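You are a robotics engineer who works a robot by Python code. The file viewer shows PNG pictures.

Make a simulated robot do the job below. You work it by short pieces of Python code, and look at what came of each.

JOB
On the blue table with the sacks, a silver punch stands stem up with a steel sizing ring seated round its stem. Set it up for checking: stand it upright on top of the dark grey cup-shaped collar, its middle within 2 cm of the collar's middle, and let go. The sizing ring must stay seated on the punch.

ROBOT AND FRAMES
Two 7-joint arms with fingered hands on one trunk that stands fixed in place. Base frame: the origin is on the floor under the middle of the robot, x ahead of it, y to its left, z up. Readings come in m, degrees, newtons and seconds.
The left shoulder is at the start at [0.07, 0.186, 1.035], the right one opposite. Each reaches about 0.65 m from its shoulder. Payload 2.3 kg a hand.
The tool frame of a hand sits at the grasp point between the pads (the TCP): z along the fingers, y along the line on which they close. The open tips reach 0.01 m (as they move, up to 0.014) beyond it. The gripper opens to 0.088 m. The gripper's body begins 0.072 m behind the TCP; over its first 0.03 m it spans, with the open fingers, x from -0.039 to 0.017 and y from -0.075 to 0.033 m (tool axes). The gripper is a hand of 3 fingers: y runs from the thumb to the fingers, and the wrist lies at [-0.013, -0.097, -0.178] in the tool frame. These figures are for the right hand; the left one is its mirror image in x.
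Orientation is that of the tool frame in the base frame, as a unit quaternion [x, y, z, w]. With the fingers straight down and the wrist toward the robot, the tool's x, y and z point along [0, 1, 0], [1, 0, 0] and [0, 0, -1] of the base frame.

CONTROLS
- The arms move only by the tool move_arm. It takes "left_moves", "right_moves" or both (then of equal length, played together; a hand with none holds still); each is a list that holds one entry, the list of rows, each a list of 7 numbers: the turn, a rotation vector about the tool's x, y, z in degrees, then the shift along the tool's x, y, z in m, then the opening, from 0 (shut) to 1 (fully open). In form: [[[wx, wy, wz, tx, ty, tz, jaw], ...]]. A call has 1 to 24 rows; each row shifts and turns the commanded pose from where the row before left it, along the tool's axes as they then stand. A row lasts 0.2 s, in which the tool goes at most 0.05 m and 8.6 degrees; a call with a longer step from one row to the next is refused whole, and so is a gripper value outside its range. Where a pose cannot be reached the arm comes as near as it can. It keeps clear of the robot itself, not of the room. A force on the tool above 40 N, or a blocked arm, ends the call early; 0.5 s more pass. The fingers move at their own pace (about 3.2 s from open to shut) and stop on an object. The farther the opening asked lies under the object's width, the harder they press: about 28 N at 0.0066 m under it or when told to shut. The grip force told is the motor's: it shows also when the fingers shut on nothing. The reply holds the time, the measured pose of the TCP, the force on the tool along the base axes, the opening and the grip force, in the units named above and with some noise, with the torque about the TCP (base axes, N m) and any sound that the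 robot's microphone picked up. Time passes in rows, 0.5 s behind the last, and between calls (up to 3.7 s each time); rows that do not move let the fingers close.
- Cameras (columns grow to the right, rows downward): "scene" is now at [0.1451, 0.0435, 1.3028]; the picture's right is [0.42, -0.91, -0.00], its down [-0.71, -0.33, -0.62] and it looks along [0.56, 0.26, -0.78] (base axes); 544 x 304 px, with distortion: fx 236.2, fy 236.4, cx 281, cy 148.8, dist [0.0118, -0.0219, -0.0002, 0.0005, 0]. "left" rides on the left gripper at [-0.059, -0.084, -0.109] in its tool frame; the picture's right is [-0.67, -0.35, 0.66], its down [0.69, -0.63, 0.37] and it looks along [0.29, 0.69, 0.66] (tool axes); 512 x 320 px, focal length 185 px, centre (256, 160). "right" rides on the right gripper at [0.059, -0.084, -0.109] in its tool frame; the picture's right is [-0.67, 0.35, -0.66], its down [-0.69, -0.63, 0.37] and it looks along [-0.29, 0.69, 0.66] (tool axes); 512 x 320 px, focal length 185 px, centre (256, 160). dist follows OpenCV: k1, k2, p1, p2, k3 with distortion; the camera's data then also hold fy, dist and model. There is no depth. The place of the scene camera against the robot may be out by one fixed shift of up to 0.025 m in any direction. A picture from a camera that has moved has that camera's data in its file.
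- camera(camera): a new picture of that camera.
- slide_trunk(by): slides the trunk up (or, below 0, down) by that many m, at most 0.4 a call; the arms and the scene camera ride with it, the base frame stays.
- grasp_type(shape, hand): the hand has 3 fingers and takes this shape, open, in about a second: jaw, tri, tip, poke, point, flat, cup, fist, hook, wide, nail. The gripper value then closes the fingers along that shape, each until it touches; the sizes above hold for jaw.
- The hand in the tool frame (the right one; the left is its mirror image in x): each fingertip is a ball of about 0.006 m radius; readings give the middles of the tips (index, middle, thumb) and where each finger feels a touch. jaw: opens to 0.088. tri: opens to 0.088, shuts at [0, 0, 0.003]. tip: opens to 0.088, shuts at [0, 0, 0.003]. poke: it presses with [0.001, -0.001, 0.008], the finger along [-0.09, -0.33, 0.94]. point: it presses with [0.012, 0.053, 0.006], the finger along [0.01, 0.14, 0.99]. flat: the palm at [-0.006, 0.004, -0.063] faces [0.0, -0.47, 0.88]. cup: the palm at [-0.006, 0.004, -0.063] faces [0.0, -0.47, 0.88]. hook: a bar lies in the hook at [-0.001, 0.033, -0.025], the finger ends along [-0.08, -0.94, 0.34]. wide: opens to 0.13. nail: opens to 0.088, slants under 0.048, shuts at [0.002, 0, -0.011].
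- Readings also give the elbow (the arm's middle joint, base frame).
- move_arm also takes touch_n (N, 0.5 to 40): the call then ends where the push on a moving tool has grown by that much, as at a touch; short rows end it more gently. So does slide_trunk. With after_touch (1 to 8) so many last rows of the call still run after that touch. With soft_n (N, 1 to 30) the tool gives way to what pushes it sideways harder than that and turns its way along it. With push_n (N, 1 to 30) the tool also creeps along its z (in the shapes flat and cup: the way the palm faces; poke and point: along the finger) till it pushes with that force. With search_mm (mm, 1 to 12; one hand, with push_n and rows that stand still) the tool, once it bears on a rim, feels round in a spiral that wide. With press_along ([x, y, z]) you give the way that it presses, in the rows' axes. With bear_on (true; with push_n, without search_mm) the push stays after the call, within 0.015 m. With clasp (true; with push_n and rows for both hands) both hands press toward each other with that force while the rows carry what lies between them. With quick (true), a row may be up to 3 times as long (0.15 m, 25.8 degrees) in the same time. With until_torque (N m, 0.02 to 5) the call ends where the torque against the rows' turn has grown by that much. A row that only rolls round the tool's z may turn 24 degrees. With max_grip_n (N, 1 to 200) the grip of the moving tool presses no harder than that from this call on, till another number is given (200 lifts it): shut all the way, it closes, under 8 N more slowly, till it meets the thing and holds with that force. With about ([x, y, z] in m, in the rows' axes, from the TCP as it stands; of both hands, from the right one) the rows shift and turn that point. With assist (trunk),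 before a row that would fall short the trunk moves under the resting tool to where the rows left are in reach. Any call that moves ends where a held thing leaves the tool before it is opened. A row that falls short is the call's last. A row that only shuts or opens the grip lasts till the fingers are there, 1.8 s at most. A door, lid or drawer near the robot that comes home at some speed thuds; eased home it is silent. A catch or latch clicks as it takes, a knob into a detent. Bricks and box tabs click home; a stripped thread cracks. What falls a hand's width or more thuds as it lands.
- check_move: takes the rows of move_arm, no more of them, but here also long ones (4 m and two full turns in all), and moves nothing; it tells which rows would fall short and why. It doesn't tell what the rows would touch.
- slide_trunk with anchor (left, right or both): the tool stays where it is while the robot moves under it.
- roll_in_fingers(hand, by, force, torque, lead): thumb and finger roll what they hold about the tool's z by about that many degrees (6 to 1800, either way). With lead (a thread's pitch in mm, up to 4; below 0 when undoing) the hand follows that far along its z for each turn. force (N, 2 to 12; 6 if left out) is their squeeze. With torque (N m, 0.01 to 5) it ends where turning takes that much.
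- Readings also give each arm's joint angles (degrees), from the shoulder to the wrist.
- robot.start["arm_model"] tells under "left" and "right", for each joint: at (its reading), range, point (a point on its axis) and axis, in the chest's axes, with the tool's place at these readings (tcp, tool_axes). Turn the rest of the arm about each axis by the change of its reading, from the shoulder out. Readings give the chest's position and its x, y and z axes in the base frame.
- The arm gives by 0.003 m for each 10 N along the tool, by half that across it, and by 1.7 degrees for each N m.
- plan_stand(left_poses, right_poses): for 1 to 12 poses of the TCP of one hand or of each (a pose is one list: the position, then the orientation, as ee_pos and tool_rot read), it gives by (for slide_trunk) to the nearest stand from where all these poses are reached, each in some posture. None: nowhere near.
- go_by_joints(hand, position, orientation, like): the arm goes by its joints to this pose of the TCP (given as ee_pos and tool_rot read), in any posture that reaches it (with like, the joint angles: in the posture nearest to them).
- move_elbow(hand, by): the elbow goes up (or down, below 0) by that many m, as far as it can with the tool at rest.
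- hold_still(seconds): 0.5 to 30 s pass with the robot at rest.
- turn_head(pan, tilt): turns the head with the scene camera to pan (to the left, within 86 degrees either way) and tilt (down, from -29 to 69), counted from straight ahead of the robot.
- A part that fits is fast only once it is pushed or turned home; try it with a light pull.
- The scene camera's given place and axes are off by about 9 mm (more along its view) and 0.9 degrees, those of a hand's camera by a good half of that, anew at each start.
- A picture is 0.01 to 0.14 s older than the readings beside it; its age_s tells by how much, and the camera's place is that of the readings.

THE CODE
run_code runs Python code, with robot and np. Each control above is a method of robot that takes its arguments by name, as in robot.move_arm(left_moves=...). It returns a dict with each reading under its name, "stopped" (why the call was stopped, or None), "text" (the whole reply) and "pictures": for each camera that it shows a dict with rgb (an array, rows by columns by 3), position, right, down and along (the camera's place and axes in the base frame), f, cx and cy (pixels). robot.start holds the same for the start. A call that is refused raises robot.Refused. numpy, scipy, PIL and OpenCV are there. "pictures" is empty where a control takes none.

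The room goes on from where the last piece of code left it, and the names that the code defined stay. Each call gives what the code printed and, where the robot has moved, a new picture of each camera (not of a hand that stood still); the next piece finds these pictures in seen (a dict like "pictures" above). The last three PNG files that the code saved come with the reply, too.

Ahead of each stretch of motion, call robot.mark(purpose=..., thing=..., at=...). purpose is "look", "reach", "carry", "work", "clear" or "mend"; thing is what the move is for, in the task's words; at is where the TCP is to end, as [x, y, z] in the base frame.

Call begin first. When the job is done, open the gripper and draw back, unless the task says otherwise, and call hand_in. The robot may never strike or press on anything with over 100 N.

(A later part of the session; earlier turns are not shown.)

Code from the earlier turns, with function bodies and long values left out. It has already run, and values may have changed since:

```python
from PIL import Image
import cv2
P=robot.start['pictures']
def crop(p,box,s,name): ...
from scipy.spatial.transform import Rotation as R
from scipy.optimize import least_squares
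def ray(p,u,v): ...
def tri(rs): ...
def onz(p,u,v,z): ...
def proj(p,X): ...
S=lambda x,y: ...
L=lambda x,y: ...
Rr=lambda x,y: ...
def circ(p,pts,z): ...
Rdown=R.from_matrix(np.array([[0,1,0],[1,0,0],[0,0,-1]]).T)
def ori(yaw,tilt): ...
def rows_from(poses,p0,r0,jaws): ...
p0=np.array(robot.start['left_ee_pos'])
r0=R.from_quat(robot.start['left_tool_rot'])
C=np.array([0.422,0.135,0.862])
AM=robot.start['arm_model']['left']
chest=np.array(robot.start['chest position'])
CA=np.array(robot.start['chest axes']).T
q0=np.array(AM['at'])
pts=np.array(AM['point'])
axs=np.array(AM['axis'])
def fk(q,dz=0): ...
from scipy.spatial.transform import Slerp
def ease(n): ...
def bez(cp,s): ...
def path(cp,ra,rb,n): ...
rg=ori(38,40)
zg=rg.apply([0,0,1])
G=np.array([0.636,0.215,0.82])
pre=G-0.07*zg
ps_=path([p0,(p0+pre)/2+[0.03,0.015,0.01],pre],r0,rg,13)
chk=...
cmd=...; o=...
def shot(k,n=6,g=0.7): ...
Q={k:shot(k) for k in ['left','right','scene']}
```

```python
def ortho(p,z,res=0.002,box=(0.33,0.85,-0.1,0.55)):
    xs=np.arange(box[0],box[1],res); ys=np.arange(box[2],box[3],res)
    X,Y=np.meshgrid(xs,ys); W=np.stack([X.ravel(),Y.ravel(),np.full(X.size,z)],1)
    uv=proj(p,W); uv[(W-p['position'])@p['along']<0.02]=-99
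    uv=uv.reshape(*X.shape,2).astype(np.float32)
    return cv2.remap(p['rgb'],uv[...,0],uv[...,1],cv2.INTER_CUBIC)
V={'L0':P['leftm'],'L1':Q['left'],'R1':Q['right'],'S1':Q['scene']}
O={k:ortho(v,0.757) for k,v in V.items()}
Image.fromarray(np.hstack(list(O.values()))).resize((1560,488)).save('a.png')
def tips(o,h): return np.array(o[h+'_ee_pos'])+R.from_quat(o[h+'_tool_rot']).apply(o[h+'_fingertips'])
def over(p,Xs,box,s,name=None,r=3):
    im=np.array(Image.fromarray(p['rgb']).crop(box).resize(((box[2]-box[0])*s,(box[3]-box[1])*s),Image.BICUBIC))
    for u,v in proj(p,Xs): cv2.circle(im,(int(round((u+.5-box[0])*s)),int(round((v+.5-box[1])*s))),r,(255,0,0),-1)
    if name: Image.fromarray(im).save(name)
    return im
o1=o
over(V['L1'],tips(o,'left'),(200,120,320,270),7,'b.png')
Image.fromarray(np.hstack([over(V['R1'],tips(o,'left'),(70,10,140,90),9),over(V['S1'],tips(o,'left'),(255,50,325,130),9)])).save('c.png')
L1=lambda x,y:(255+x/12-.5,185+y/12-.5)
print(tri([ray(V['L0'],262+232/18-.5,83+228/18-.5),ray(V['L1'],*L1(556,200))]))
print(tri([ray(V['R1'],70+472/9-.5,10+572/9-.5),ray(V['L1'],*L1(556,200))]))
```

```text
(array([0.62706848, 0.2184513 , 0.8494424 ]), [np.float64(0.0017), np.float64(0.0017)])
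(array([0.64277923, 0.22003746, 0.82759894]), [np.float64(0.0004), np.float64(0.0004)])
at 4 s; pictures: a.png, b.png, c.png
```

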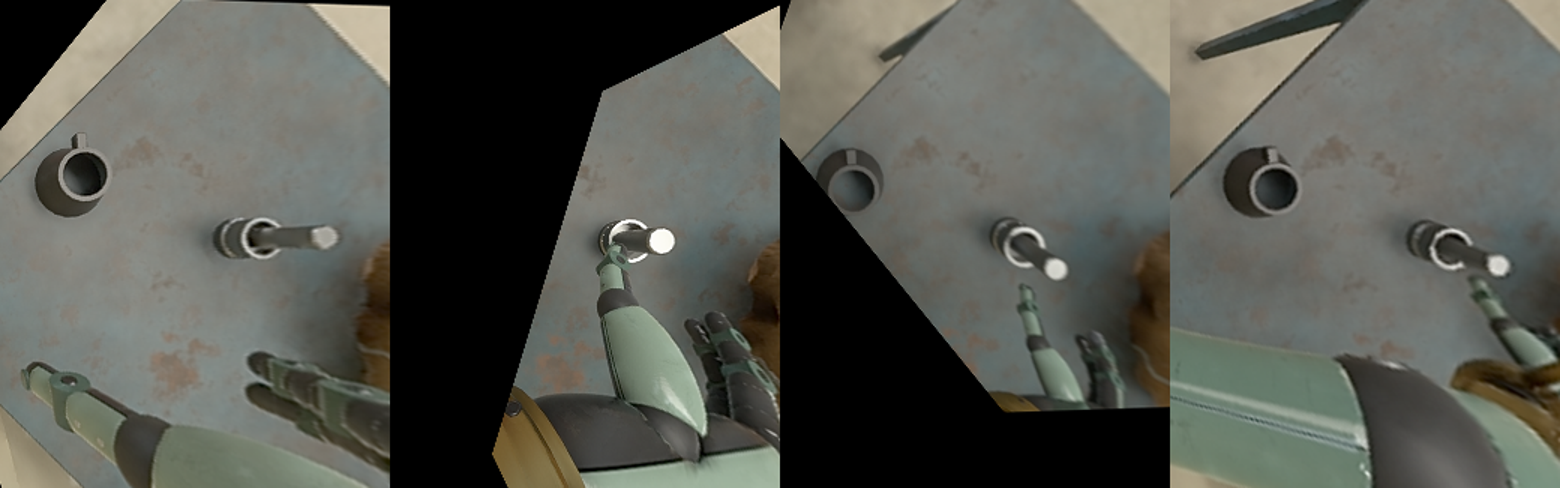

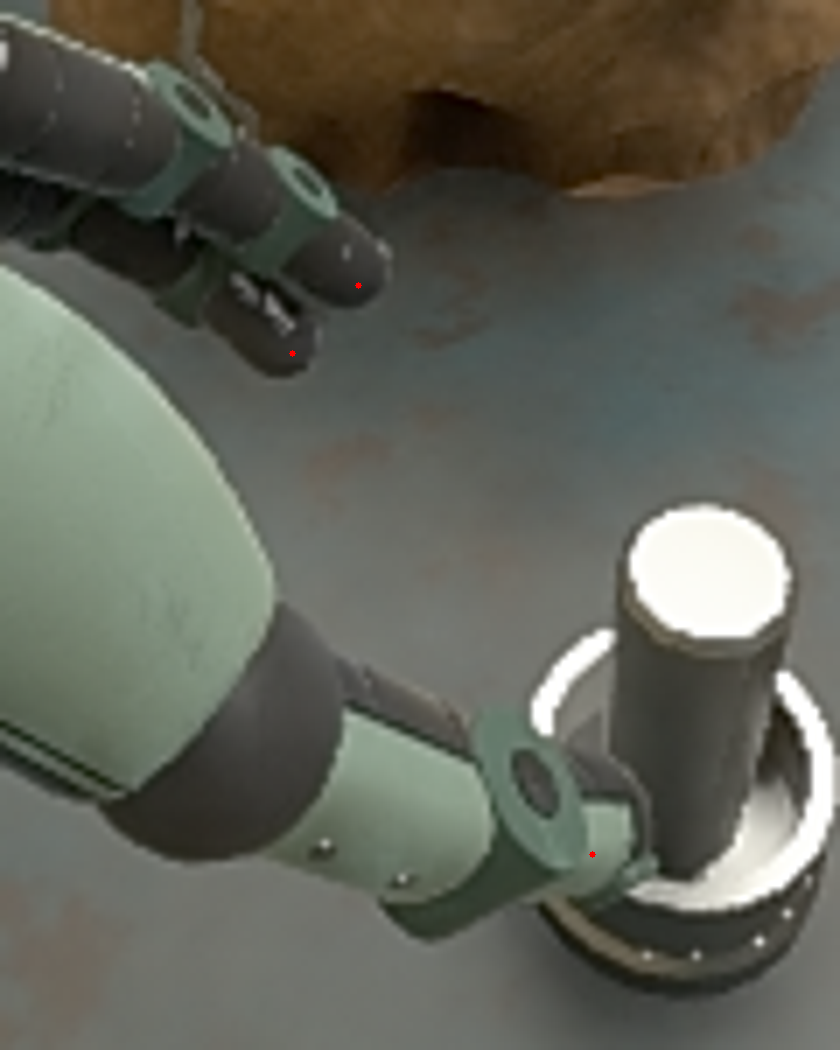

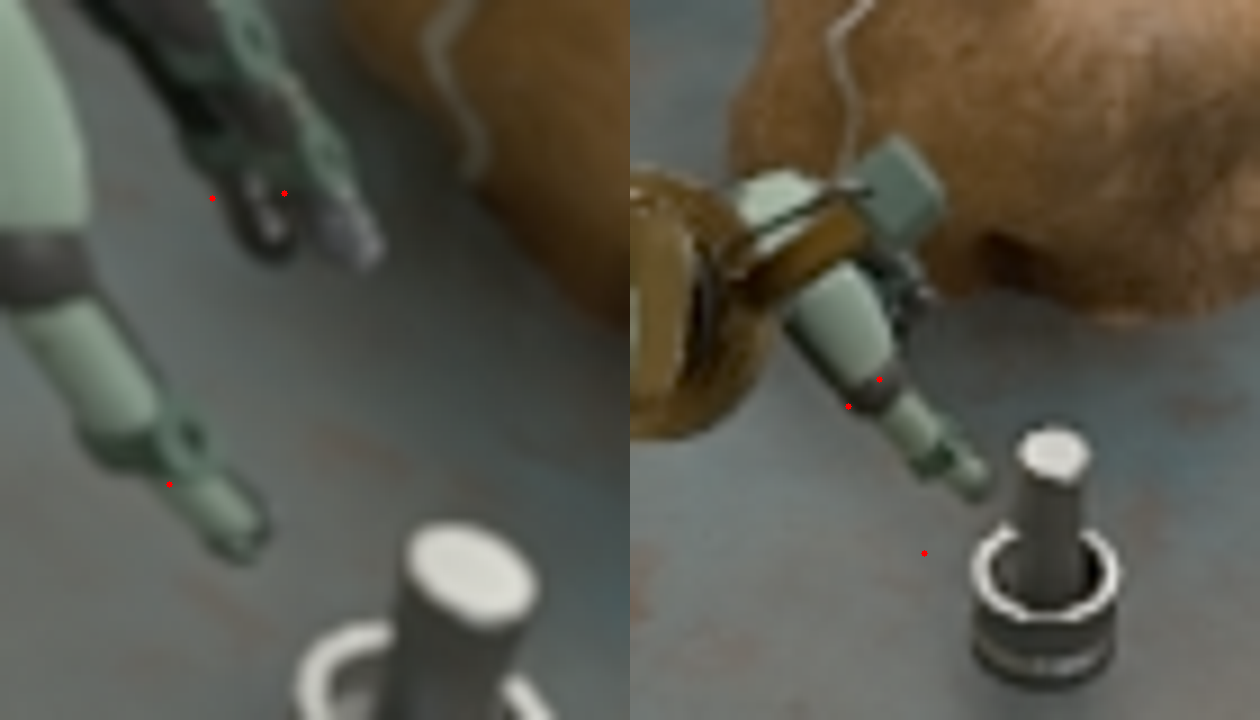

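```python
from scipy.ndimage import gaussian_filter
res=0.001; box=(0.33,0.85,-0.1,0.55)
def feat(im):
    f=im.astype(float)+1; g=np.log(f[...,0])-np.log(f[...,1:].mean(2)); return (gaussian_filter(g,2)-gaussian_filter(g,12)).astype(np.float32)
O={k:ortho(v,0.757,res) for k,v in V.items()}; F={k:feat(v) for k,v in O.items()}
def clean(im):
    f=im.astype(float); l=f.mean(2); return l.min()>0.72*np.median(l) and l.max()<1.25*np.median(l) and l.min()>40
tr=[]; h=28; sr=34
for cy in range(h+sr,650-h-sr,25):
  for cx in range(h+sr,520-h-sr,25):
    if not clean(O['L0'][cy-h:cy+h,cx-h:cx+h]): continue
    T=F['L0'][cy-h:cy+h,cx-h:cx+h]; W=np.array([box[0]+cx*res,box[2]+cy*res,0.757])
    ob={'L0':proj(V['L0'],W)[0]}
    for k in ['L1','R1','S1']:
        m=cv2.matchTemplate(F[k][cy-h-sr:cy+h+sr,cx-h-sr:cx+h+sr],T,cv2.TM_CCOEFF_NORMED); j,i=np.unravel_index(m.argmax(),m.shape)
        if m.max()>0.72 and 0<i<2*sr and 0<j<2*sr and clean(O[k][cy+j-sr-h:cy+j-sr+h,cx+i-sr-h:cx+i-sr+h]):
            di=.5*(m[j,i-1]-m[j,i+1])/(m[j,i-1]-2*m[j,i]+m[j,i+1]); dj=.5*(m[j-1,i]-m[j+1,i])/(m[j-1,i]-2*m[j,i]+m[j+1,i])
            ob[k]=proj(V[k],W+[(i+di-sr)*res,(j+dj-sr)*res,0])[0]
    if len(ob)>1: tr.append((W,ob))
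print(len(tr),{k:sum(k in ob for W,ob in tr) for k in V})
def corr(p,d):
    B=np.array([p['right'],p['down'],p['along']]).T; B2=B@R.from_rotvec(np.radians(d[3:6])).as_matrix()
    return dict(p,position=p['position']+B@d[:3]/1000,right=B2[:,0],down=B2[:,1],along=B2[:,2])
px=lambda x0,y0,s,x,y:np.array([x0+x/s-.5,y0+y/s-.5])
tl=tips(o1,'left'); trr=tips(o1,'right')
known=[('L1',tl[0],px(200,120,7,351,268)),('L1',tl[1],px(200,120,7,281,340)),('L1',tl[2],px(200,120,7,592,832)),
       ('R1',tl[0],px(70,10,9,352,238)),('R1',tl[1],px(70,10,9,270,236)),('R1',tl[2],px(70,10,9,237,527)),
       ('S1',tl[2],px(255,50,9,970-630,480)),
       ('R1',trr[0],px(0,0,2,535,309)),('R1',trr[1],px(0,0,2,552,328)),('R1',trr[2],px(0,0,2,449,503))]
free=[{'L0':px(262,83,18,232,228),'L1':L1(556,200),'R1':px(70,10,9,472,572),'S1':px(255,50,9,1053-630,453)},
      {'L0':px(355,98,12,418,394),'R0':Rr(188,770),'S0':S(292,730)},
      {'L0':px(355,98,12,838,135),'R0':Rr(362,922)},{'L0':px(355,98,12,752,92),'R0':Rr(411,884)}]
V['R0']=P['right'];V['S0']=P['scene']
def cams(x): return {k:corr(v,x[{'L':0,'R':6,'S':12}[k[0]]:][:6]) for k,v in V.items()}
def resid(x):
    Cc=cams(x); z=x[18]; r=[x[0:3]/3,x[3:6]/.35,x[6:9]/3,x[9:12]/.35,x[12:15]/15,x[15:18]/.6]
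    for W,ob in tr:
        Xs=np.mean([onz(Cc[k],*uv,z) for k,uv in ob.items()],0)
        r+=[(proj(Cc[k],Xs)[0]-uv)/0.6 for k,uv in ob.items()]
    for k,X,uv in known: r.append((proj(Cc[k],X)[0]-uv)/1.0)
    for ob in free:
        X=tri([ray(Cc[k],*uv) for k,uv in ob.items()])[0]; r+=[(proj(Cc[k],X)[0]-uv)/0.6 for k,uv in ob.items()]
    return np.concatenate(r)
f=least_squares(resid,np.r_[np.zeros(18),0.757],loss='soft_l1',x_scale=np.r_[np.ones(18),0.001],diff_step=None)
xc=f.x; print(xc.round(3),np.sqrt(np.mean(f.fun**2)),np.sqrt(np.diag(np.linalg.inv(f.jac.T@f.jac))).round(4))
Cc=cams(xc)
for k,X,uv in known: print(k,(proj(Cc[k],X)[0]-uv).round(1))
for ob in free: print(tri([ray(Cc[k],*uv) for k,uv in ob.items()]))
```

```text
163 {'L0': 163, 'L1': 44, 'R1': 120, 'S1': 122}
[ 0.339  1.666  1.665 -0.284  0.066  0.325 -2.507  1.175 -5.939  0.572
 -0.177 -0.046 -3.46  14.664  5.066 -0.606 -1.058  0.408  0.76 ] 0.2246912622787631 [5.2330e-01 6.3760e-01 1.0448e+00 6.7800e-02 8.7200e-02 9.4100e-02
 6.8800e-01 8.1970e-01 1.1440e+00 1.3890e-01 1.3950e-01 9.8100e-02
 2.8372e+00 2.7255e+00 1.2929e+00 2.3410e-01 2.4120e-01 1.0250e-01
 1.2000e-03]
L1 [ 0.3 -0.3]
L1 [ 1.  -0.7]
L1 [-0.   0.4]
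R1 [-1.3 -0.4]
R1 [0.  0.3]
R1 [-0.8 -1.1]
S1 [ 0.3 -0.4]
R1 [-0.9  0.5]
R1 [-0.5  0. ]
R1 [ 0.3 -0.1]
(array([0.62736109, 0.21963286, 0.84459542]), [np.float64(0.0007), np.float64(0.0003), np.float64(0.0002), np.float64(0.0006)])
(array([0.41454331, 0.14595265, 0.80243631]), [np.float64(0.0003), np.float64(0.0002), np.float64(0.0005)])
(array([0.40877652, 0.09830306, 0.79649837]), [np.float64(0.0002), np.float64(0.0002)])
(array([0.41977298, 0.09828777, 0.79689744]), [np.float64(0.0008), np.float64(0.0008)])
at 4 s; pictures: none, as the robot has not moved
```

```python
zt=xc[18]; print(zt)
l0=lambda x,y:px(355,98,12,x,y)
print('in',circ(Cc['L0'],[l0(*q) for q in [(161,425),(200,335),(300,250),(450,207),(570,230),(650,300),(668,360),(630,460),(520,545),(370,582),(230,545)]],.8024))
print('out',circ(Cc['L0'],[l0(*q) for q in [(110,450),(190,575),(370,630),(550,580),(690,460),(734,340)]],.8024))
print('in R',circ(Cc['R0'],[Rr(*q) for q in [(22,780),(80,700),(200,664),(310,685),(357,750),(300,840),(160,880),(50,845)]],.8024))
print('bot',circ(Cc['L0'],[l0(*q) for q in [(70,580),(130,720),(300,830),(450,853),(620,825),(800,730),(900,590),(922,500),(860,350)]],zt))
print('stem',circ(Cc['L1'],[L1(*q) for q in [(417,190),(460,115),(545,86),(640,120),(696,210),(660,283),(570,314),(470,275)]],.8446))
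print('base',circ(Cc['L1'],[L1(*q) for q in [(265,790),(330,865),(420,915),(510,932),(600,912),(680,855),(735,770)]],zt+0.001))
print('base0',circ(Cc['L0'],[px(262,83,18,*q) for q in [(450,725),(510,742),(600,715),(680,650),(730,570),(742,500)]],zt+0.001))
for z in [.793,.796,.799]:
  print('ring',z,circ(Cc['L1'],[L1(*q) for q in [(250,435),(300,345),(380,295),(690,372),(760,470),(780,560),(750,675),(660,760),(550,782),(440,765)]],z),circ(Cc['L0'],[px(262,83,18,*q) for q in [(302,520),(330,595),(400,617),(520,560),(600,450),(612,370),(570,310),(500,297)]],z))
def ring(c,r,z,n=48): 
    a=np.linspace(0,2*np.pi,n,endpoint=False); return np.stack([c[0]+r*np.cos(a),c[1]+r*np.sin(a),np.full(n,z)],1)
pc=np.array([0.6275,0.2196])
M=np.vstack([ring(pc,.026,zt+.001),ring(pc,.026,zt+.012),ring(pc,.0125,.843),ring(pc,.0125,zt+.013)])
over(Cc['L1'],M,(255,185,335,270),12,'a.png',2); over(Cc['L0'],M,(262,83,312,133),18,'b.png',2);over(Cc['S1'],M,(280,90,325,132),18,'c.png',2);
```

```text
0.7598575054905142
in (array([0.4159, 0.1471, 0.0248]), np.float64(0.0004))
out (array([0.4164, 0.1471, 0.0307]), np.float64(0.0007))
in R (array([0.4162, 0.1452, 0.0254]), np.float64(0.0007))
bot (array([0.4175, 0.1463, 0.0454]), np.float64(0.0006))
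stem (array([0.6281, 0.2198, 0.0102]), np.float64(0.0003))
base (array([0.6288, 0.2203, 0.0263]), np.float64(0.0003))
base0 (array([0.6311, 0.2194, 0.0263]), np.float64(0.0001))
ring 0.793 (array([0.6282, 0.2199, 0.0244]), np.float64(0.0004)) (array([0.6286, 0.2196, 0.024 ]), np.float64(0.0005))
ring 0.796 (array([0.6267, 0.2199, 0.024 ]), np.float64(0.0004)) (array([0.625 , 0.2197, 0.0238]), np.float64(0.0005))
ring 0.799 (array([0.6252, 0.22  , 0.0237]), np.float64(0.0004)) (array([0.6214, 0.2198, 0.0236]), np.float64(0.0005))
at 4 s; pictures: a.png, b.png, c.png
```

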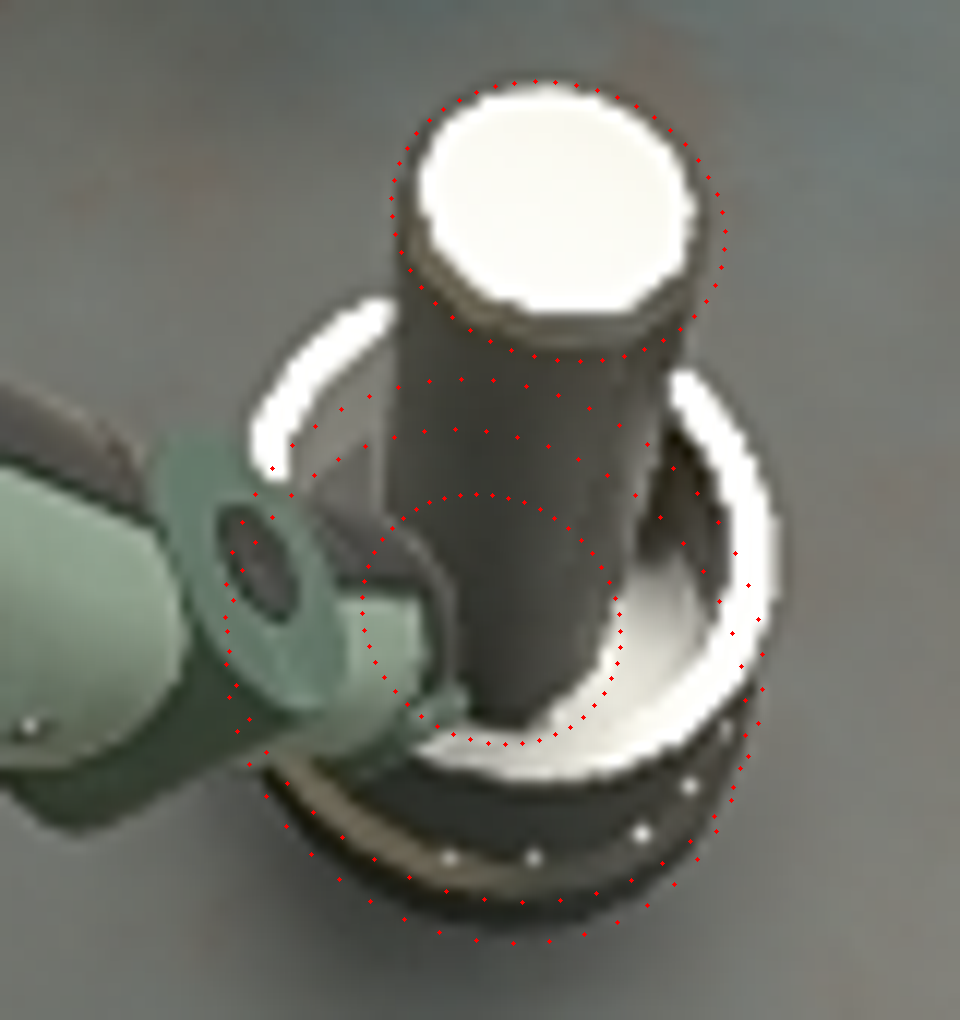

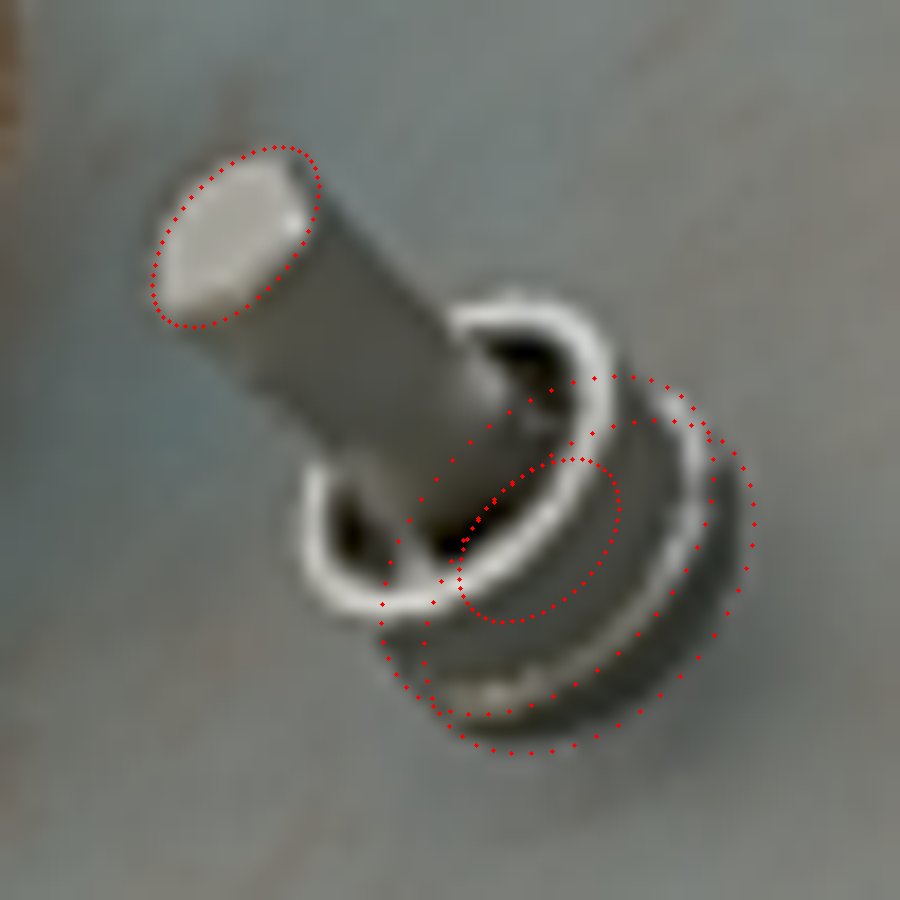

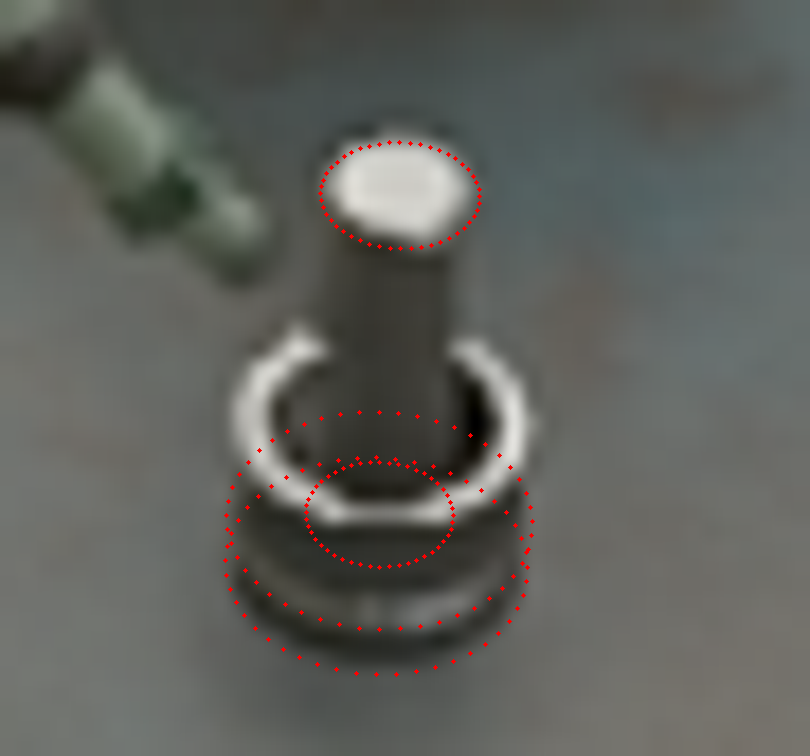

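```python
pc=np.array([0.6280,0.2198]); hd=zg[:2]/np.linalg.norm(zg[:2])
G=np.r_[pc+0.002*hd,0.822]
ps_=path([cmd[0],G-0.03*zg,G],rg,rg,7)
rows=rows_from(ps_,cmd[0],rg,np.linspace(0.72,0.44,7))
chk=robot.check_move(left_moves=rows)['text']; print(chk)
assert chk.startswith('every')
robot.mark(purpose='reach',thing='silver punch',at=G.tolist())
def brief(o): print(o['stopped'],'\n'.join(l for l in o['text'].split('\n') if not l.startswith(('right','chest','head','trunk'))))
o=robot.move_arm(left_moves=[rows[0]+[[0,0,0,0,0,0,0]]],max_grip_n=16); brief(o)
cmd=(G,rg); og=o
Q2={k:corr(shot(k),xc[i*6:i*6+6]) for i,k in enumerate(['left','right','scene'])}
M=np.vstack([ring(pc,.0255,zt+.002),ring(pc,.024,.794),ring(pc,.0102,.8446)])
over(Q2['left'],M,(200,130,330,290),6,'a.png',2); over(Q2['right'],M,(80,30,160,120),10,'b.png',2);over(Q2['scene'],M,(270,75,330,135),14,'c.png',2);
```

```text
every row is in reach
left fingertips at the last pose, as now bent (base frame): [[0.663, 0.238, 0.823], [0.656, 0.246, 0.814], [0.598, 0.193, 0.82]]
None time_s: 7.9
left_ee_pos: [0.6279, 0.2189, 0.8226]
left_tool_rot: [0.414, 0.843, -0.149, 0.309]
left_ft_force: [0.9, -1.3, 1.0]
left_ft_torque: [0.02, 0.0, 0.01]
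left_opening: 0.0186
left_grip_force: 11.0
left_shape: jaw
left_fingertips: [[-0.0051, 0.0123, 0.0026], [0.0088, 0.0152, 0.0023], [0.0002, -0.0173, 0.0019]]
left_touch: [[-0.005, 0.0081, 0.0019], [0.0072, 0.0107, 0.0041], [0.0007, -0.0139, 0.0014]]
left_joint angles: [101.4, -1.4, -26.3, 53.2, -69.4, 21.8, 139.8]
left_elbow: [0.2986, 0.1872, 1.0617]
left joints allow a turn about the tool's z of: [40.0, 0.0]
at 8 s; pictures: scene, left, a.png, b.png, c.png
```

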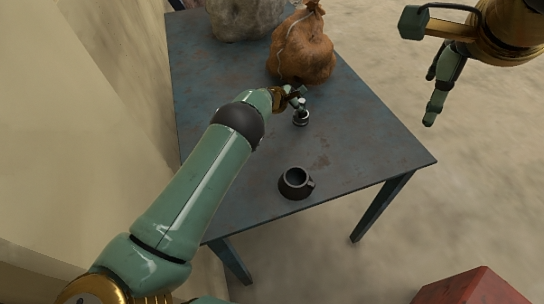

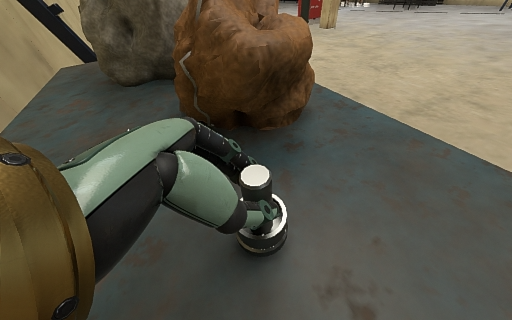

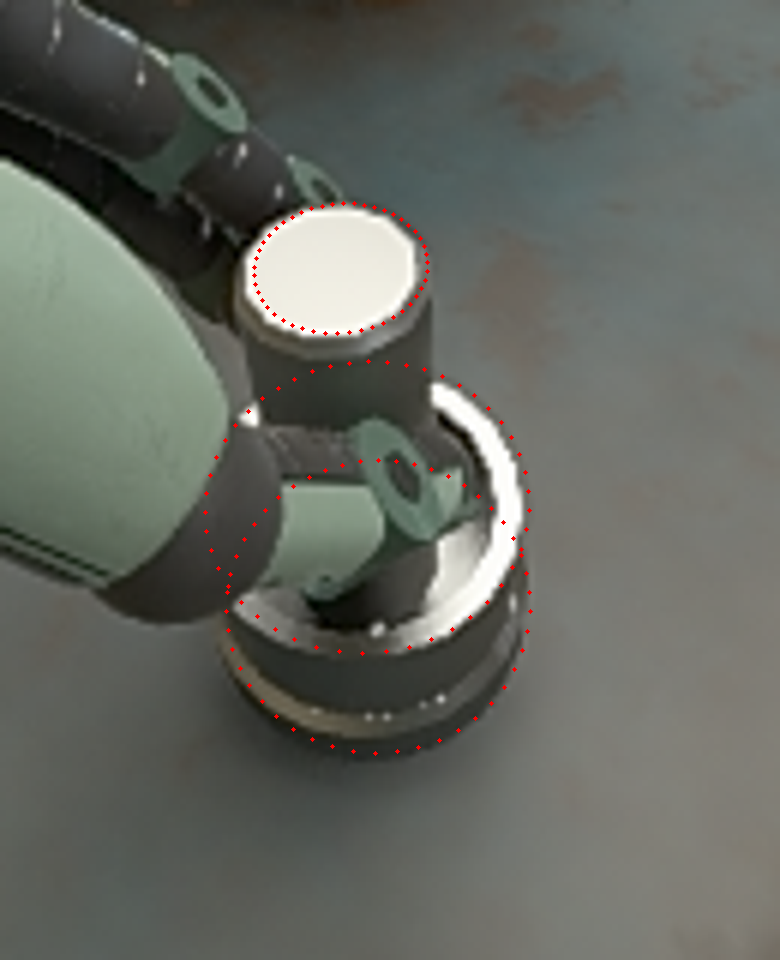

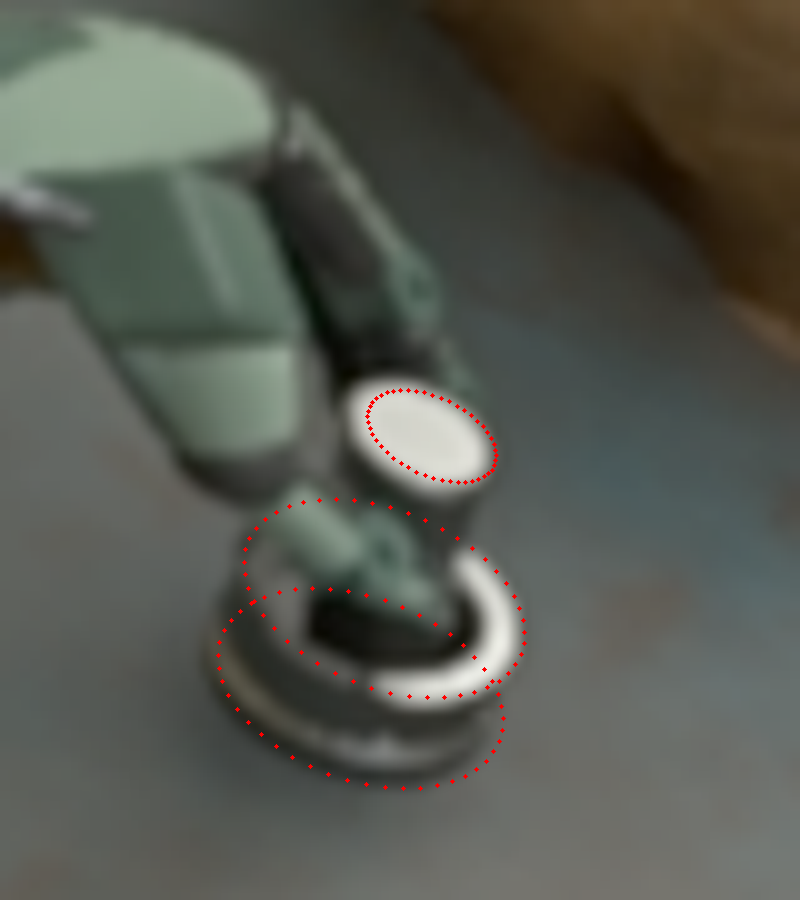

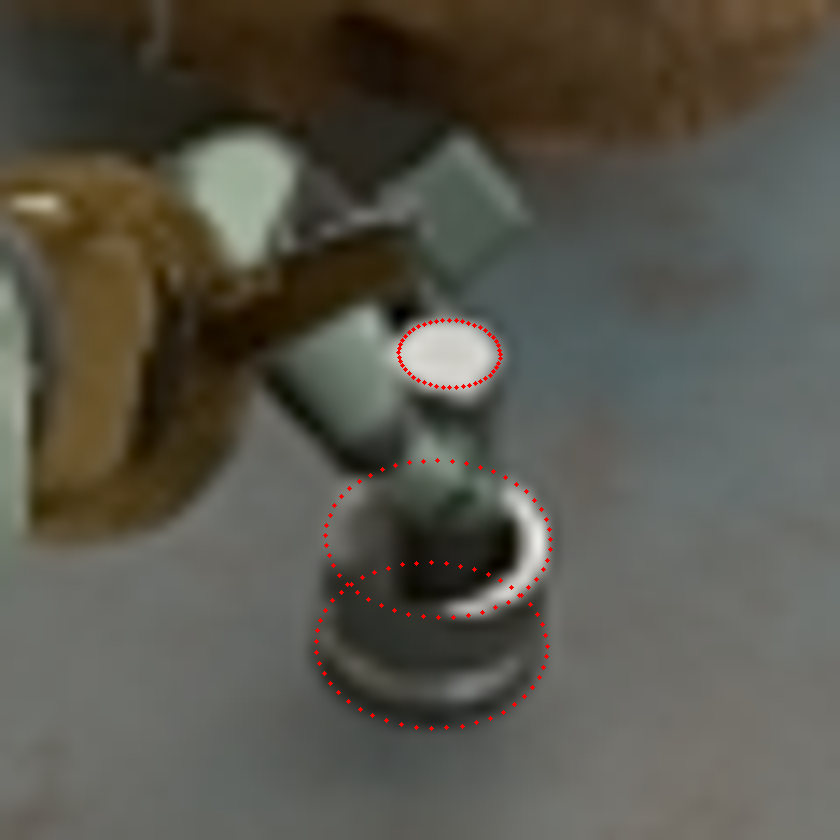

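```python
cc=np.array([0.4155,0.1462]); ztop=0.8024
rp=ori(20,40)
T=np.r_[cc+[0.002,-0.012],0.822+ztop-zt]
up=G+[-0.015,-0.005,0.055]
ps_=path([G,G+[0,0,0.035],up],rg,rg,6)
rows=rows_from(ps_,G,rg,0)
chk=robot.check_move(left_moves=rows)['text']; print(chk); assert chk.startswith('every')
robot.mark(purpose='carry',thing='silver punch',at=T.tolist())
o=robot.move_arm(left_moves=rows); brief(o); cmd=(up,rg)
Q3={k:corr(shot(k),xc[i*6:i*6+6]) for i,k in enumerate(['left','right','scene'])}
def pose(o): return np.array(o['left_ee_pos']),R.from_quat(o['left_tool_rot'])
Mt=pose(og)[1].inv().apply(M-pose(og)[0]); M3=pose(o)[1].apply(Mt)+pose(o)[0]
Image.fromarray(np.hstack([over(Q2['left'],M,(210,140,320,270),6,None,2),over(Q3['left'],M3,(210,140,320,270),6,None,2)])).save('a.png'); over(Q3['right'],M3,(80,15,160,105),10,'b.png',2);over(Q3['scene'],M3,(275,65,335,125),14,'c.png',2);
```

```text
every row is in reach
left fingertips at the last pose, as now bent (base frame): [[0.627, 0.216, 0.878], [0.622, 0.226, 0.869], [0.6, 0.201, 0.875]]
stopped in row 6 (left hand): the held thing left the tool; the commanded pose is now the measured one time_s: 9.2
left_ee_pos: [0.6134, 0.213, 0.8746]
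left_tool_rot: [0.413, 0.844, -0.15, 0.307]
left_ft_force: [-0.2, -0.5, 1.0]
left_ft_torque: [0.0, 0.02, 0.01]
left_opening: 0.0028
left_grip_force: 0.1
left_shape: jaw
left_fingertips: [[-0.0049, 0.0047, 0.003], [0.0092, 0.0039, 0.0033], [0.0, -0.007, 0.001]]
left_joint angles: [114.6, -5.1, -26.8, 67.6, -71.2, 24.4, 140.0]
left_elbow: [0.2869, 0.1758, 1.11]
left joints allow a turn about the tool's z of: [60.0, 0.0]
stopped in row 6 (left hand): the held thing left the tool; the commanded pose is now the measured one
at 9 s; pictures: scene, left, a.png, b.png, c.png
```

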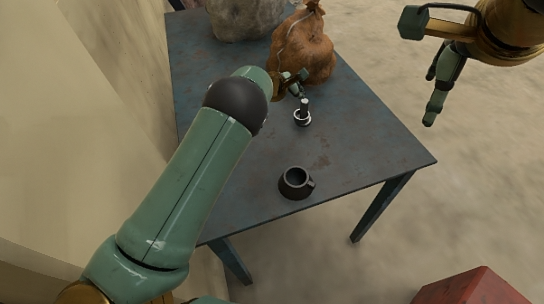

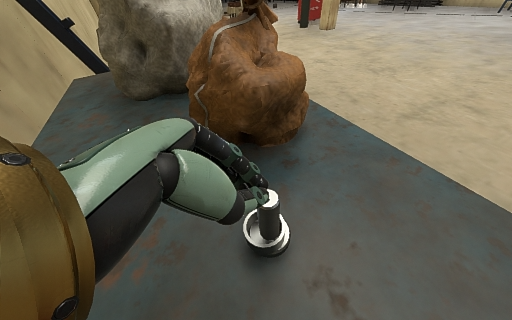

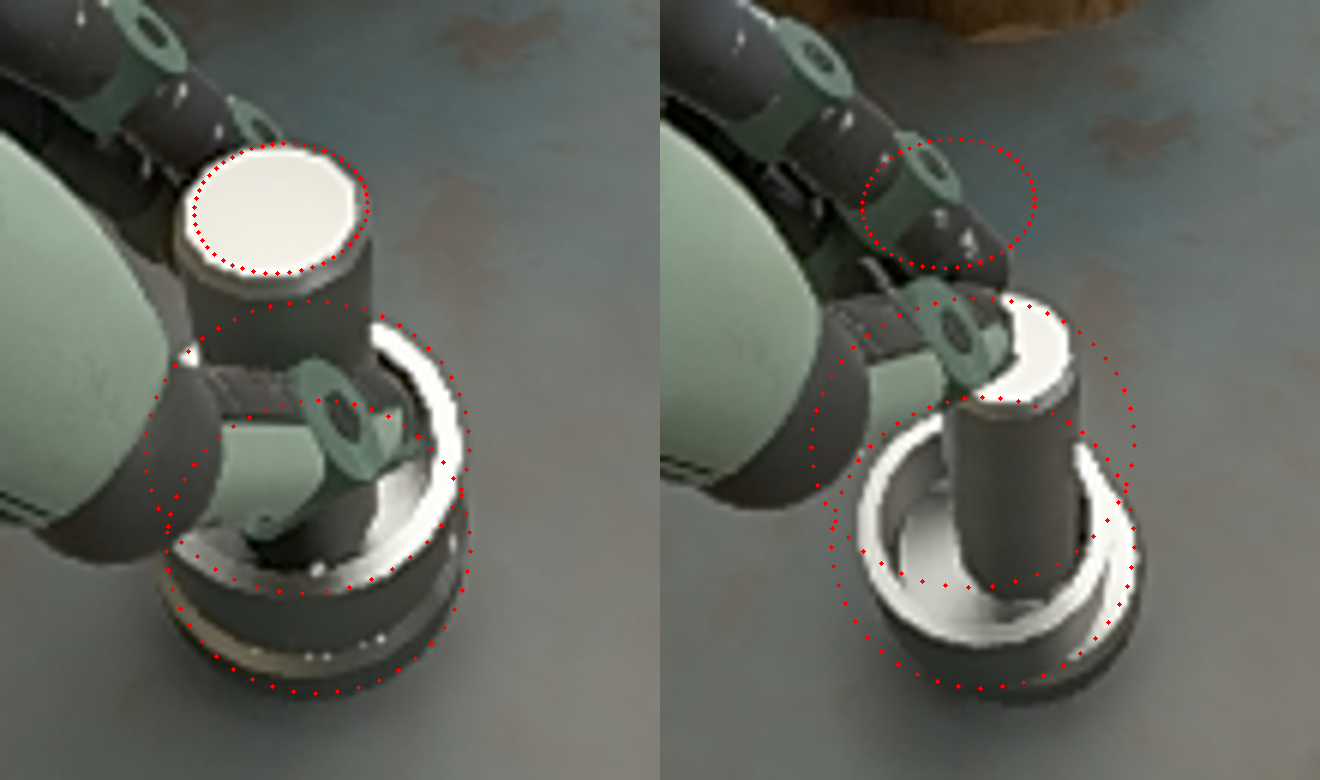

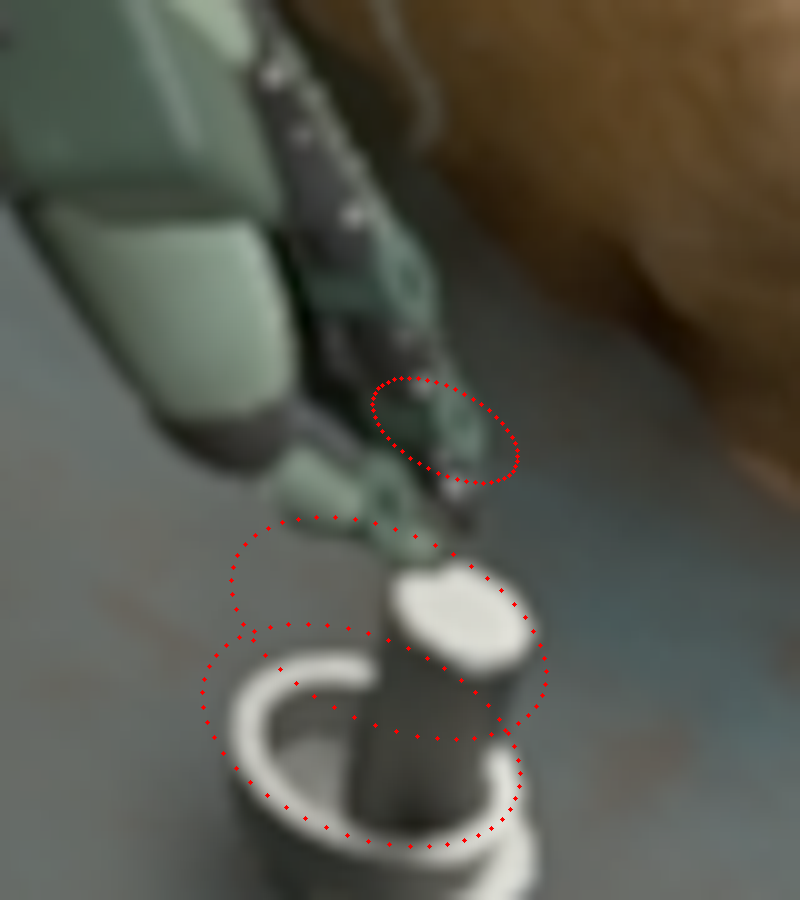

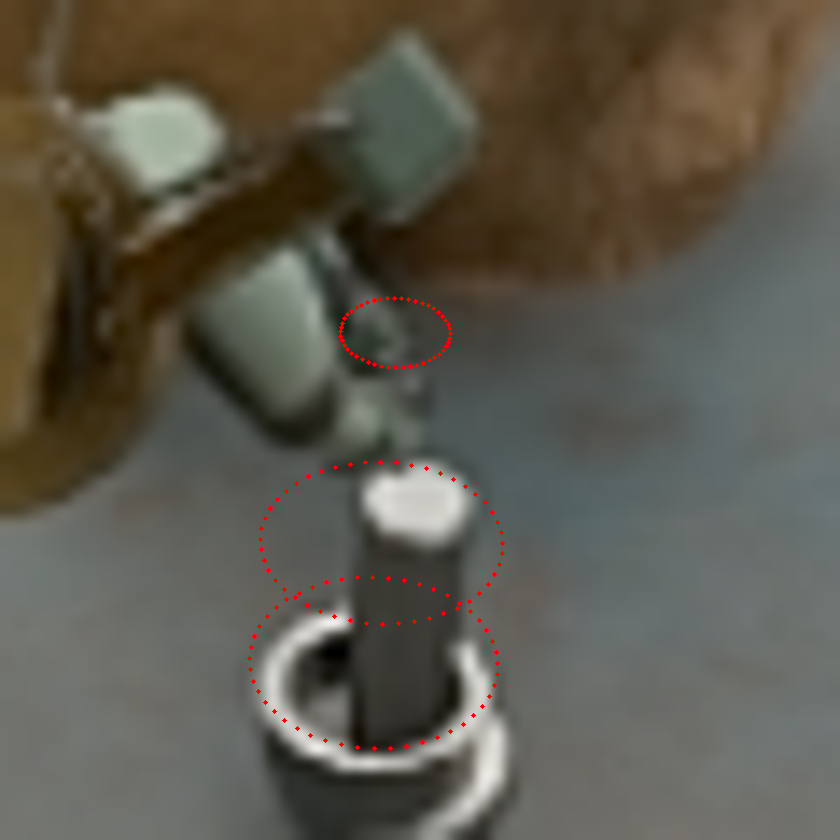

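```python
o3=o
over(Q3['left'],M,(230,175,305,265),11,'a.png',2); over(Q3['right'],M,(90,55,150,120),14,'b.png',2);over(Q3['scene'],M,(280,85,325,135),18,'c.png',2);
X,e=tri([ray(Q3['right'],*px(80,15,10,465,615)),ray(Q3['scene'],*px(275,65,14,416,502)),ray(Q3['left'],*px(210,140,6,1010-660,350))]); print(X,e)
print(onz(Q3['right'],*px(80,15,10,465,615),.8446),onz(Q3['scene'],*px(275,65,14,416,502),.8446),onz(Q3['left'],*px(210,140,6,1010-660,350),.8446))
print('ring',circ(Q3['left'],[px(210,140,6,a-660,b) for a,b in [(857,520),(880,455),(935,415),(885,595),(940,637),(1000,645),(1060,620),(1100,565)]],.794))
print(robot.check_move(left_moves=[[[0,0,0,0,0,0,0]]])['text'])
```

```text
[0.62782501 0.21206142 0.84530107] [np.float64(0.0005), np.float64(0.0001), np.float64(0.0007)]
[0.62779511 0.21257994 0.8446    ] [0.6284053  0.21235234 0.8446    ] [0.6289825  0.21195096 0.8446    ]
ring (array([0.6248, 0.2179, 0.0238]), np.float64(0.0005))
every row is in reach
left fingertips at the last pose, as now bent (base frame): [[0.622, 0.212, 0.875], [0.615, 0.22, 0.866], [0.61, 0.209, 0.873]]
at 9 s; pictures: scene, a.png, b.png, c.png
```

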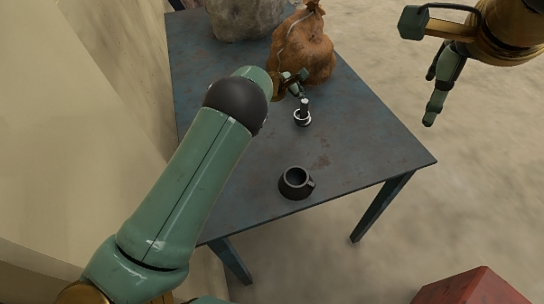

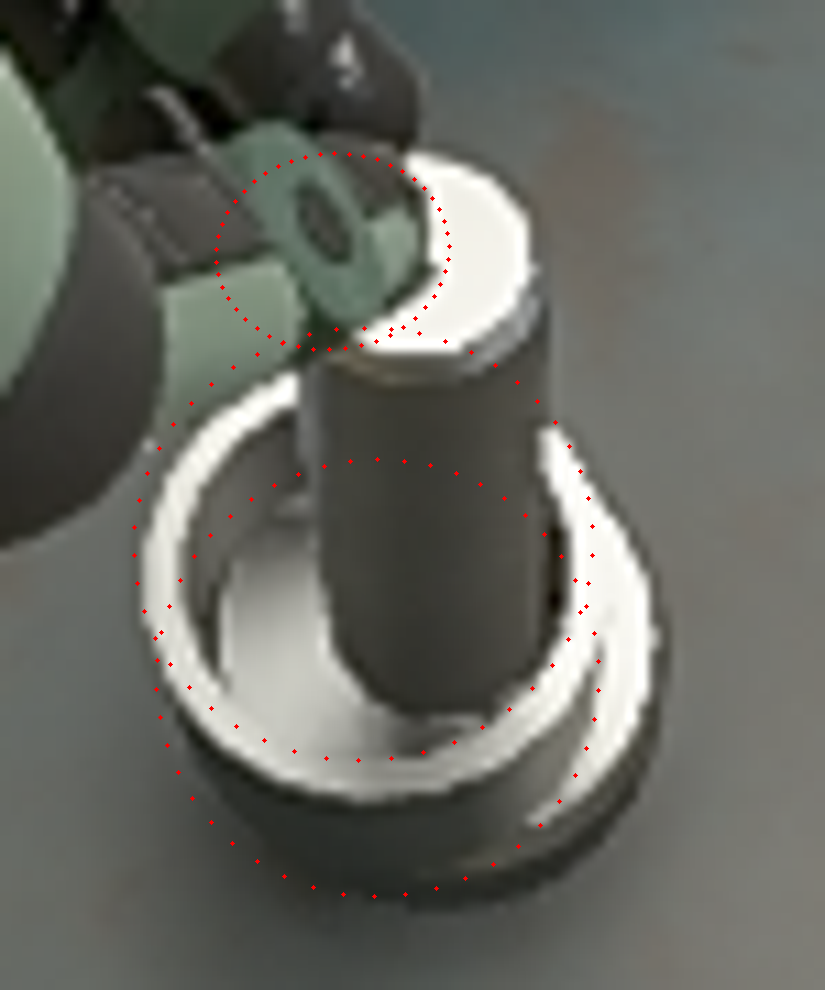

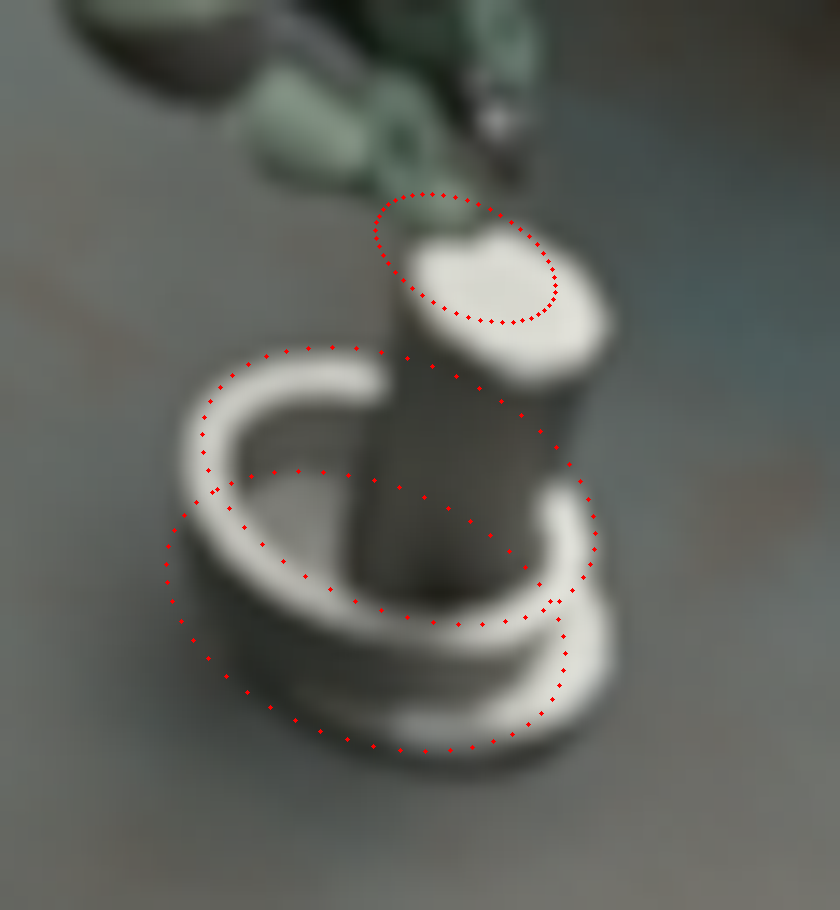

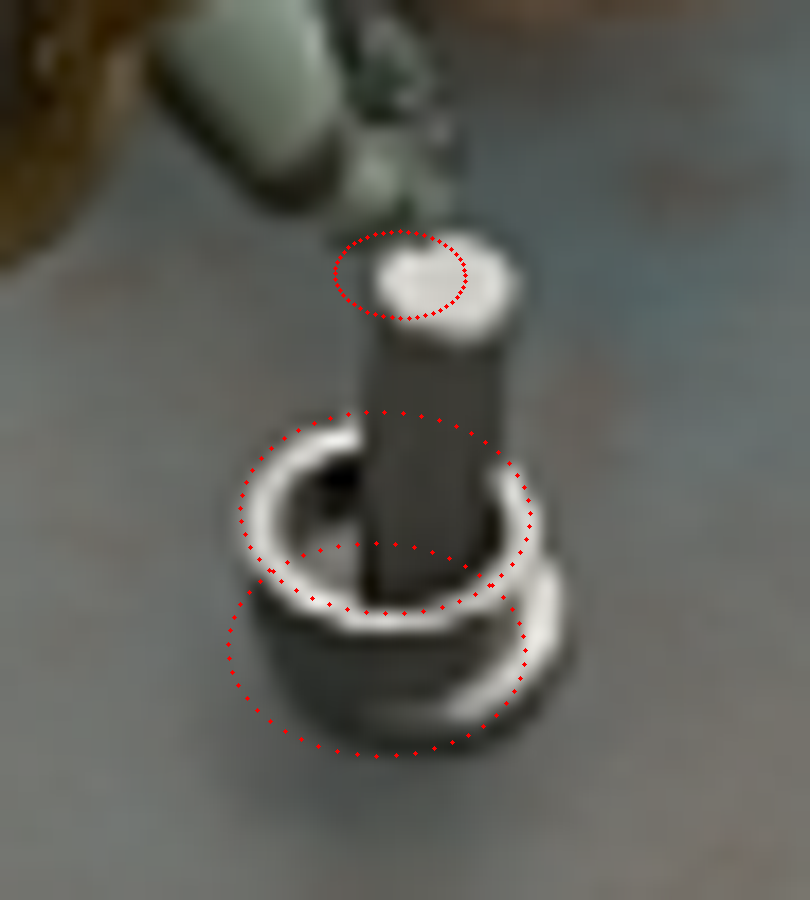

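```python
p3,r3=pose(o3)
for nm,l,r_ in [('thumbIP',(950,335),(385,500)),('DIP',(925,165),(460,420)),('PIP',(820,65),(410,285)),('thumbMCP',(790,400),(240,420))]:
    X,e=tri([ray(Q3['left'],*px(210,140,6,l[0]-660,l[1])),ray(Q3['right'],*px(80,15,10,*r_))]); print(nm,r3.inv().apply(X-p3).round(4),e)
pc=np.array([0.6282,0.2122])
def ori2(yaw,lean,tilt=0): return R.from_euler('z',yaw,degrees=True)*R.from_euler('y',-lean,degrees=True)*Rdown*R.from_euler('y',-tilt,degrees=True)
print(ori2(0,10).apply([0,0,1]))
for yaw in [0,10,20]:
  for lean in [4,7,10,13]:
    r=ori2(yaw,lean); G2=np.r_[pc,0.812]
    poses=[(G2+[-0.006,0,0.05],r),(G2,r),(G2+[0,0,0.02],r),(G2+[-0.04,-0.01,0.07],r),(T+[0,0,0.02],ori2(yaw,0)),(T-[0,0,0.01],ori2(yaw,0))]
    print(yaw,lean,robot.check_move(left_moves=rows_from(poses,p3,r3,1))['text'].split('\n')[0][:150], robot.plan_stand(left_poses=[[*G2,*r.as_quat()]]).get('by'))
```

```text
thumbIP [-0.005  -0.0128 -0.0157] [np.float64(0.0003), np.float64(0.0003)]
DIP [-0.008   0.0171 -0.0072] [np.float64(0.0005), np.float64(0.0005)]
PIP [-0.0127  0.0202 -0.0295] [np.float64(0.0002), np.float64(0.0002)]
thumbMCP [ 0.0003 -0.0233 -0.039 ] [np.float64(0.0001), np.float64(0.0001)]
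[ 0.17364818  0.         -0.98480775]
0 4 left hand would fall short: row 2, 3 (row 2: the arm is stretched; short by 0.033 m and 0.0 degrees; another posture of the arm reaches the last pose; None
0 7 every row is in reach None
0 10 every row is in reach None
0 13 every row is in reach None
10 4 left hand would fall short: row 2, 3, 5 (row 2: joint 7 at its end (1 is at the shoulder); short by 0.034 m and 0.0 degrees; another posture of the ar None
10 7 left hand would fall short: row 4 (row 4: the arm would meet the robot's body; short by 0.005 m and 0.0 degrees; another posture of the arm reaches th None
10 10 every row is in reach None
10 13 every row is in reach None
20 4 left hand would fall short: row 1, 2, 3, 4, 5, 6 (row 1: joint 7 at its end (1 is at the shoulder); short by 0.007 m and 19.0 degrees; the last pose i None
20 7 left hand would fall short: row 1, 2, 3, 4, 5, 6 (row 1: joint 7 at its end (1 is at the shoulder); short by 0.006 m and 14.0 degrees; the last pose i None
20 10 left hand would fall short: row 1, 2, 3, 4, 5, 6 (row 1: joint 2, 7 at its end (1 is at the shoulder); short by 0.004 m and 7.0 degrees; the last pose None
20 13 left hand would fall short: row 2, 3, 4, 5, 6 (row 2: joint 2, 7 at its end (1 is at the shoulder); short by 0.042 m and 1.0 degrees; the last pose is None
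at 9 s; pictures: scene
```

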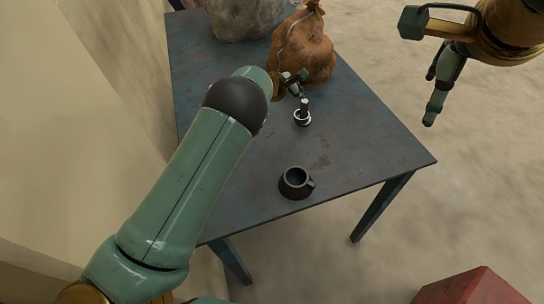

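```python
r2=ori2(0,8); G2=np.r_[pc+[0.0005,-0.001],0.814]
top=np.r_[G2[:2]-[0.002,0],0.872]
n=11
pa=path([p3,(p3+top)/2+[0,0,0.012],top],r3,r2,n); pb=path([top,G2],r2,r2,7)
rows=rows_from(pa+pb,p3,r3,[0.56]*n+list(np.linspace(0.56,0.42,7)))
chk=robot.check_move(left_moves=rows)['text']; print(chk); assert chk.startswith('every')
robot.mark(purpose='mend',thing='silver punch',at=G2.tolist())
o=robot.move_arm(left_moves=rows); brief(o); cmd=(G2,r2)
def shots(): return {k:corr(shot(k),xc[i*6:i*6+6]) for i,k in enumerate(['left','right','scene'])}
def model(c,dz=0): return np.vstack([ring(c,.0255,zt+.002+dz),ring(c,.0102,.8446+dz)])
def show(Q,M,ctr,half=(65,42,30)):
    for k,nm,h in zip(['left','right','scene'],'abc',half):
        u,v=proj(Q[k],ctr)[0].round().astype(int); over(Q[k],M,(u-h,v-h,u+h,v+h),420//h,nm+'.png',2)
Q4=shots(); show(Q4,np.vstack([model(pc),tips(o,'left')]),np.r_[pc,0.81])
```

```text
every row is in reach
left fingertips at the last pose, as now bent (base frame): [[0.635, 0.207, 0.811], [0.635, 0.221, 0.811], [0.624, 0.212, 0.812]]
None time_s: 13.4
left_ee_pos: [0.6308, 0.2113, 0.814]
left_tool_rot: [0.704, 0.706, 0.05, 0.05]
left_ft_force: [0.1, -0.3, 0.5]
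left_ft_torque: [0.02, -0.04, 0.02]
left_opening: 0.0364
left_grip_force: 0.1
left_shape: jaw
left_fingertips: [[-0.0044, 0.0241, 0.0038], [0.0087, 0.0246, 0.0036], [0.0004, -0.0256, 0.0027]]
left_joint angles: [90.2, -3.9, -49.4, 23.9, -108.3, 32.0, 152.7]
left_elbow: [0.2997, 0.1871, 1.0216]
left joints allow a turn about the tool's z of: [0.0, -10.0]
at 13 s; pictures: scene, left, a.png, b.png, c.png
```

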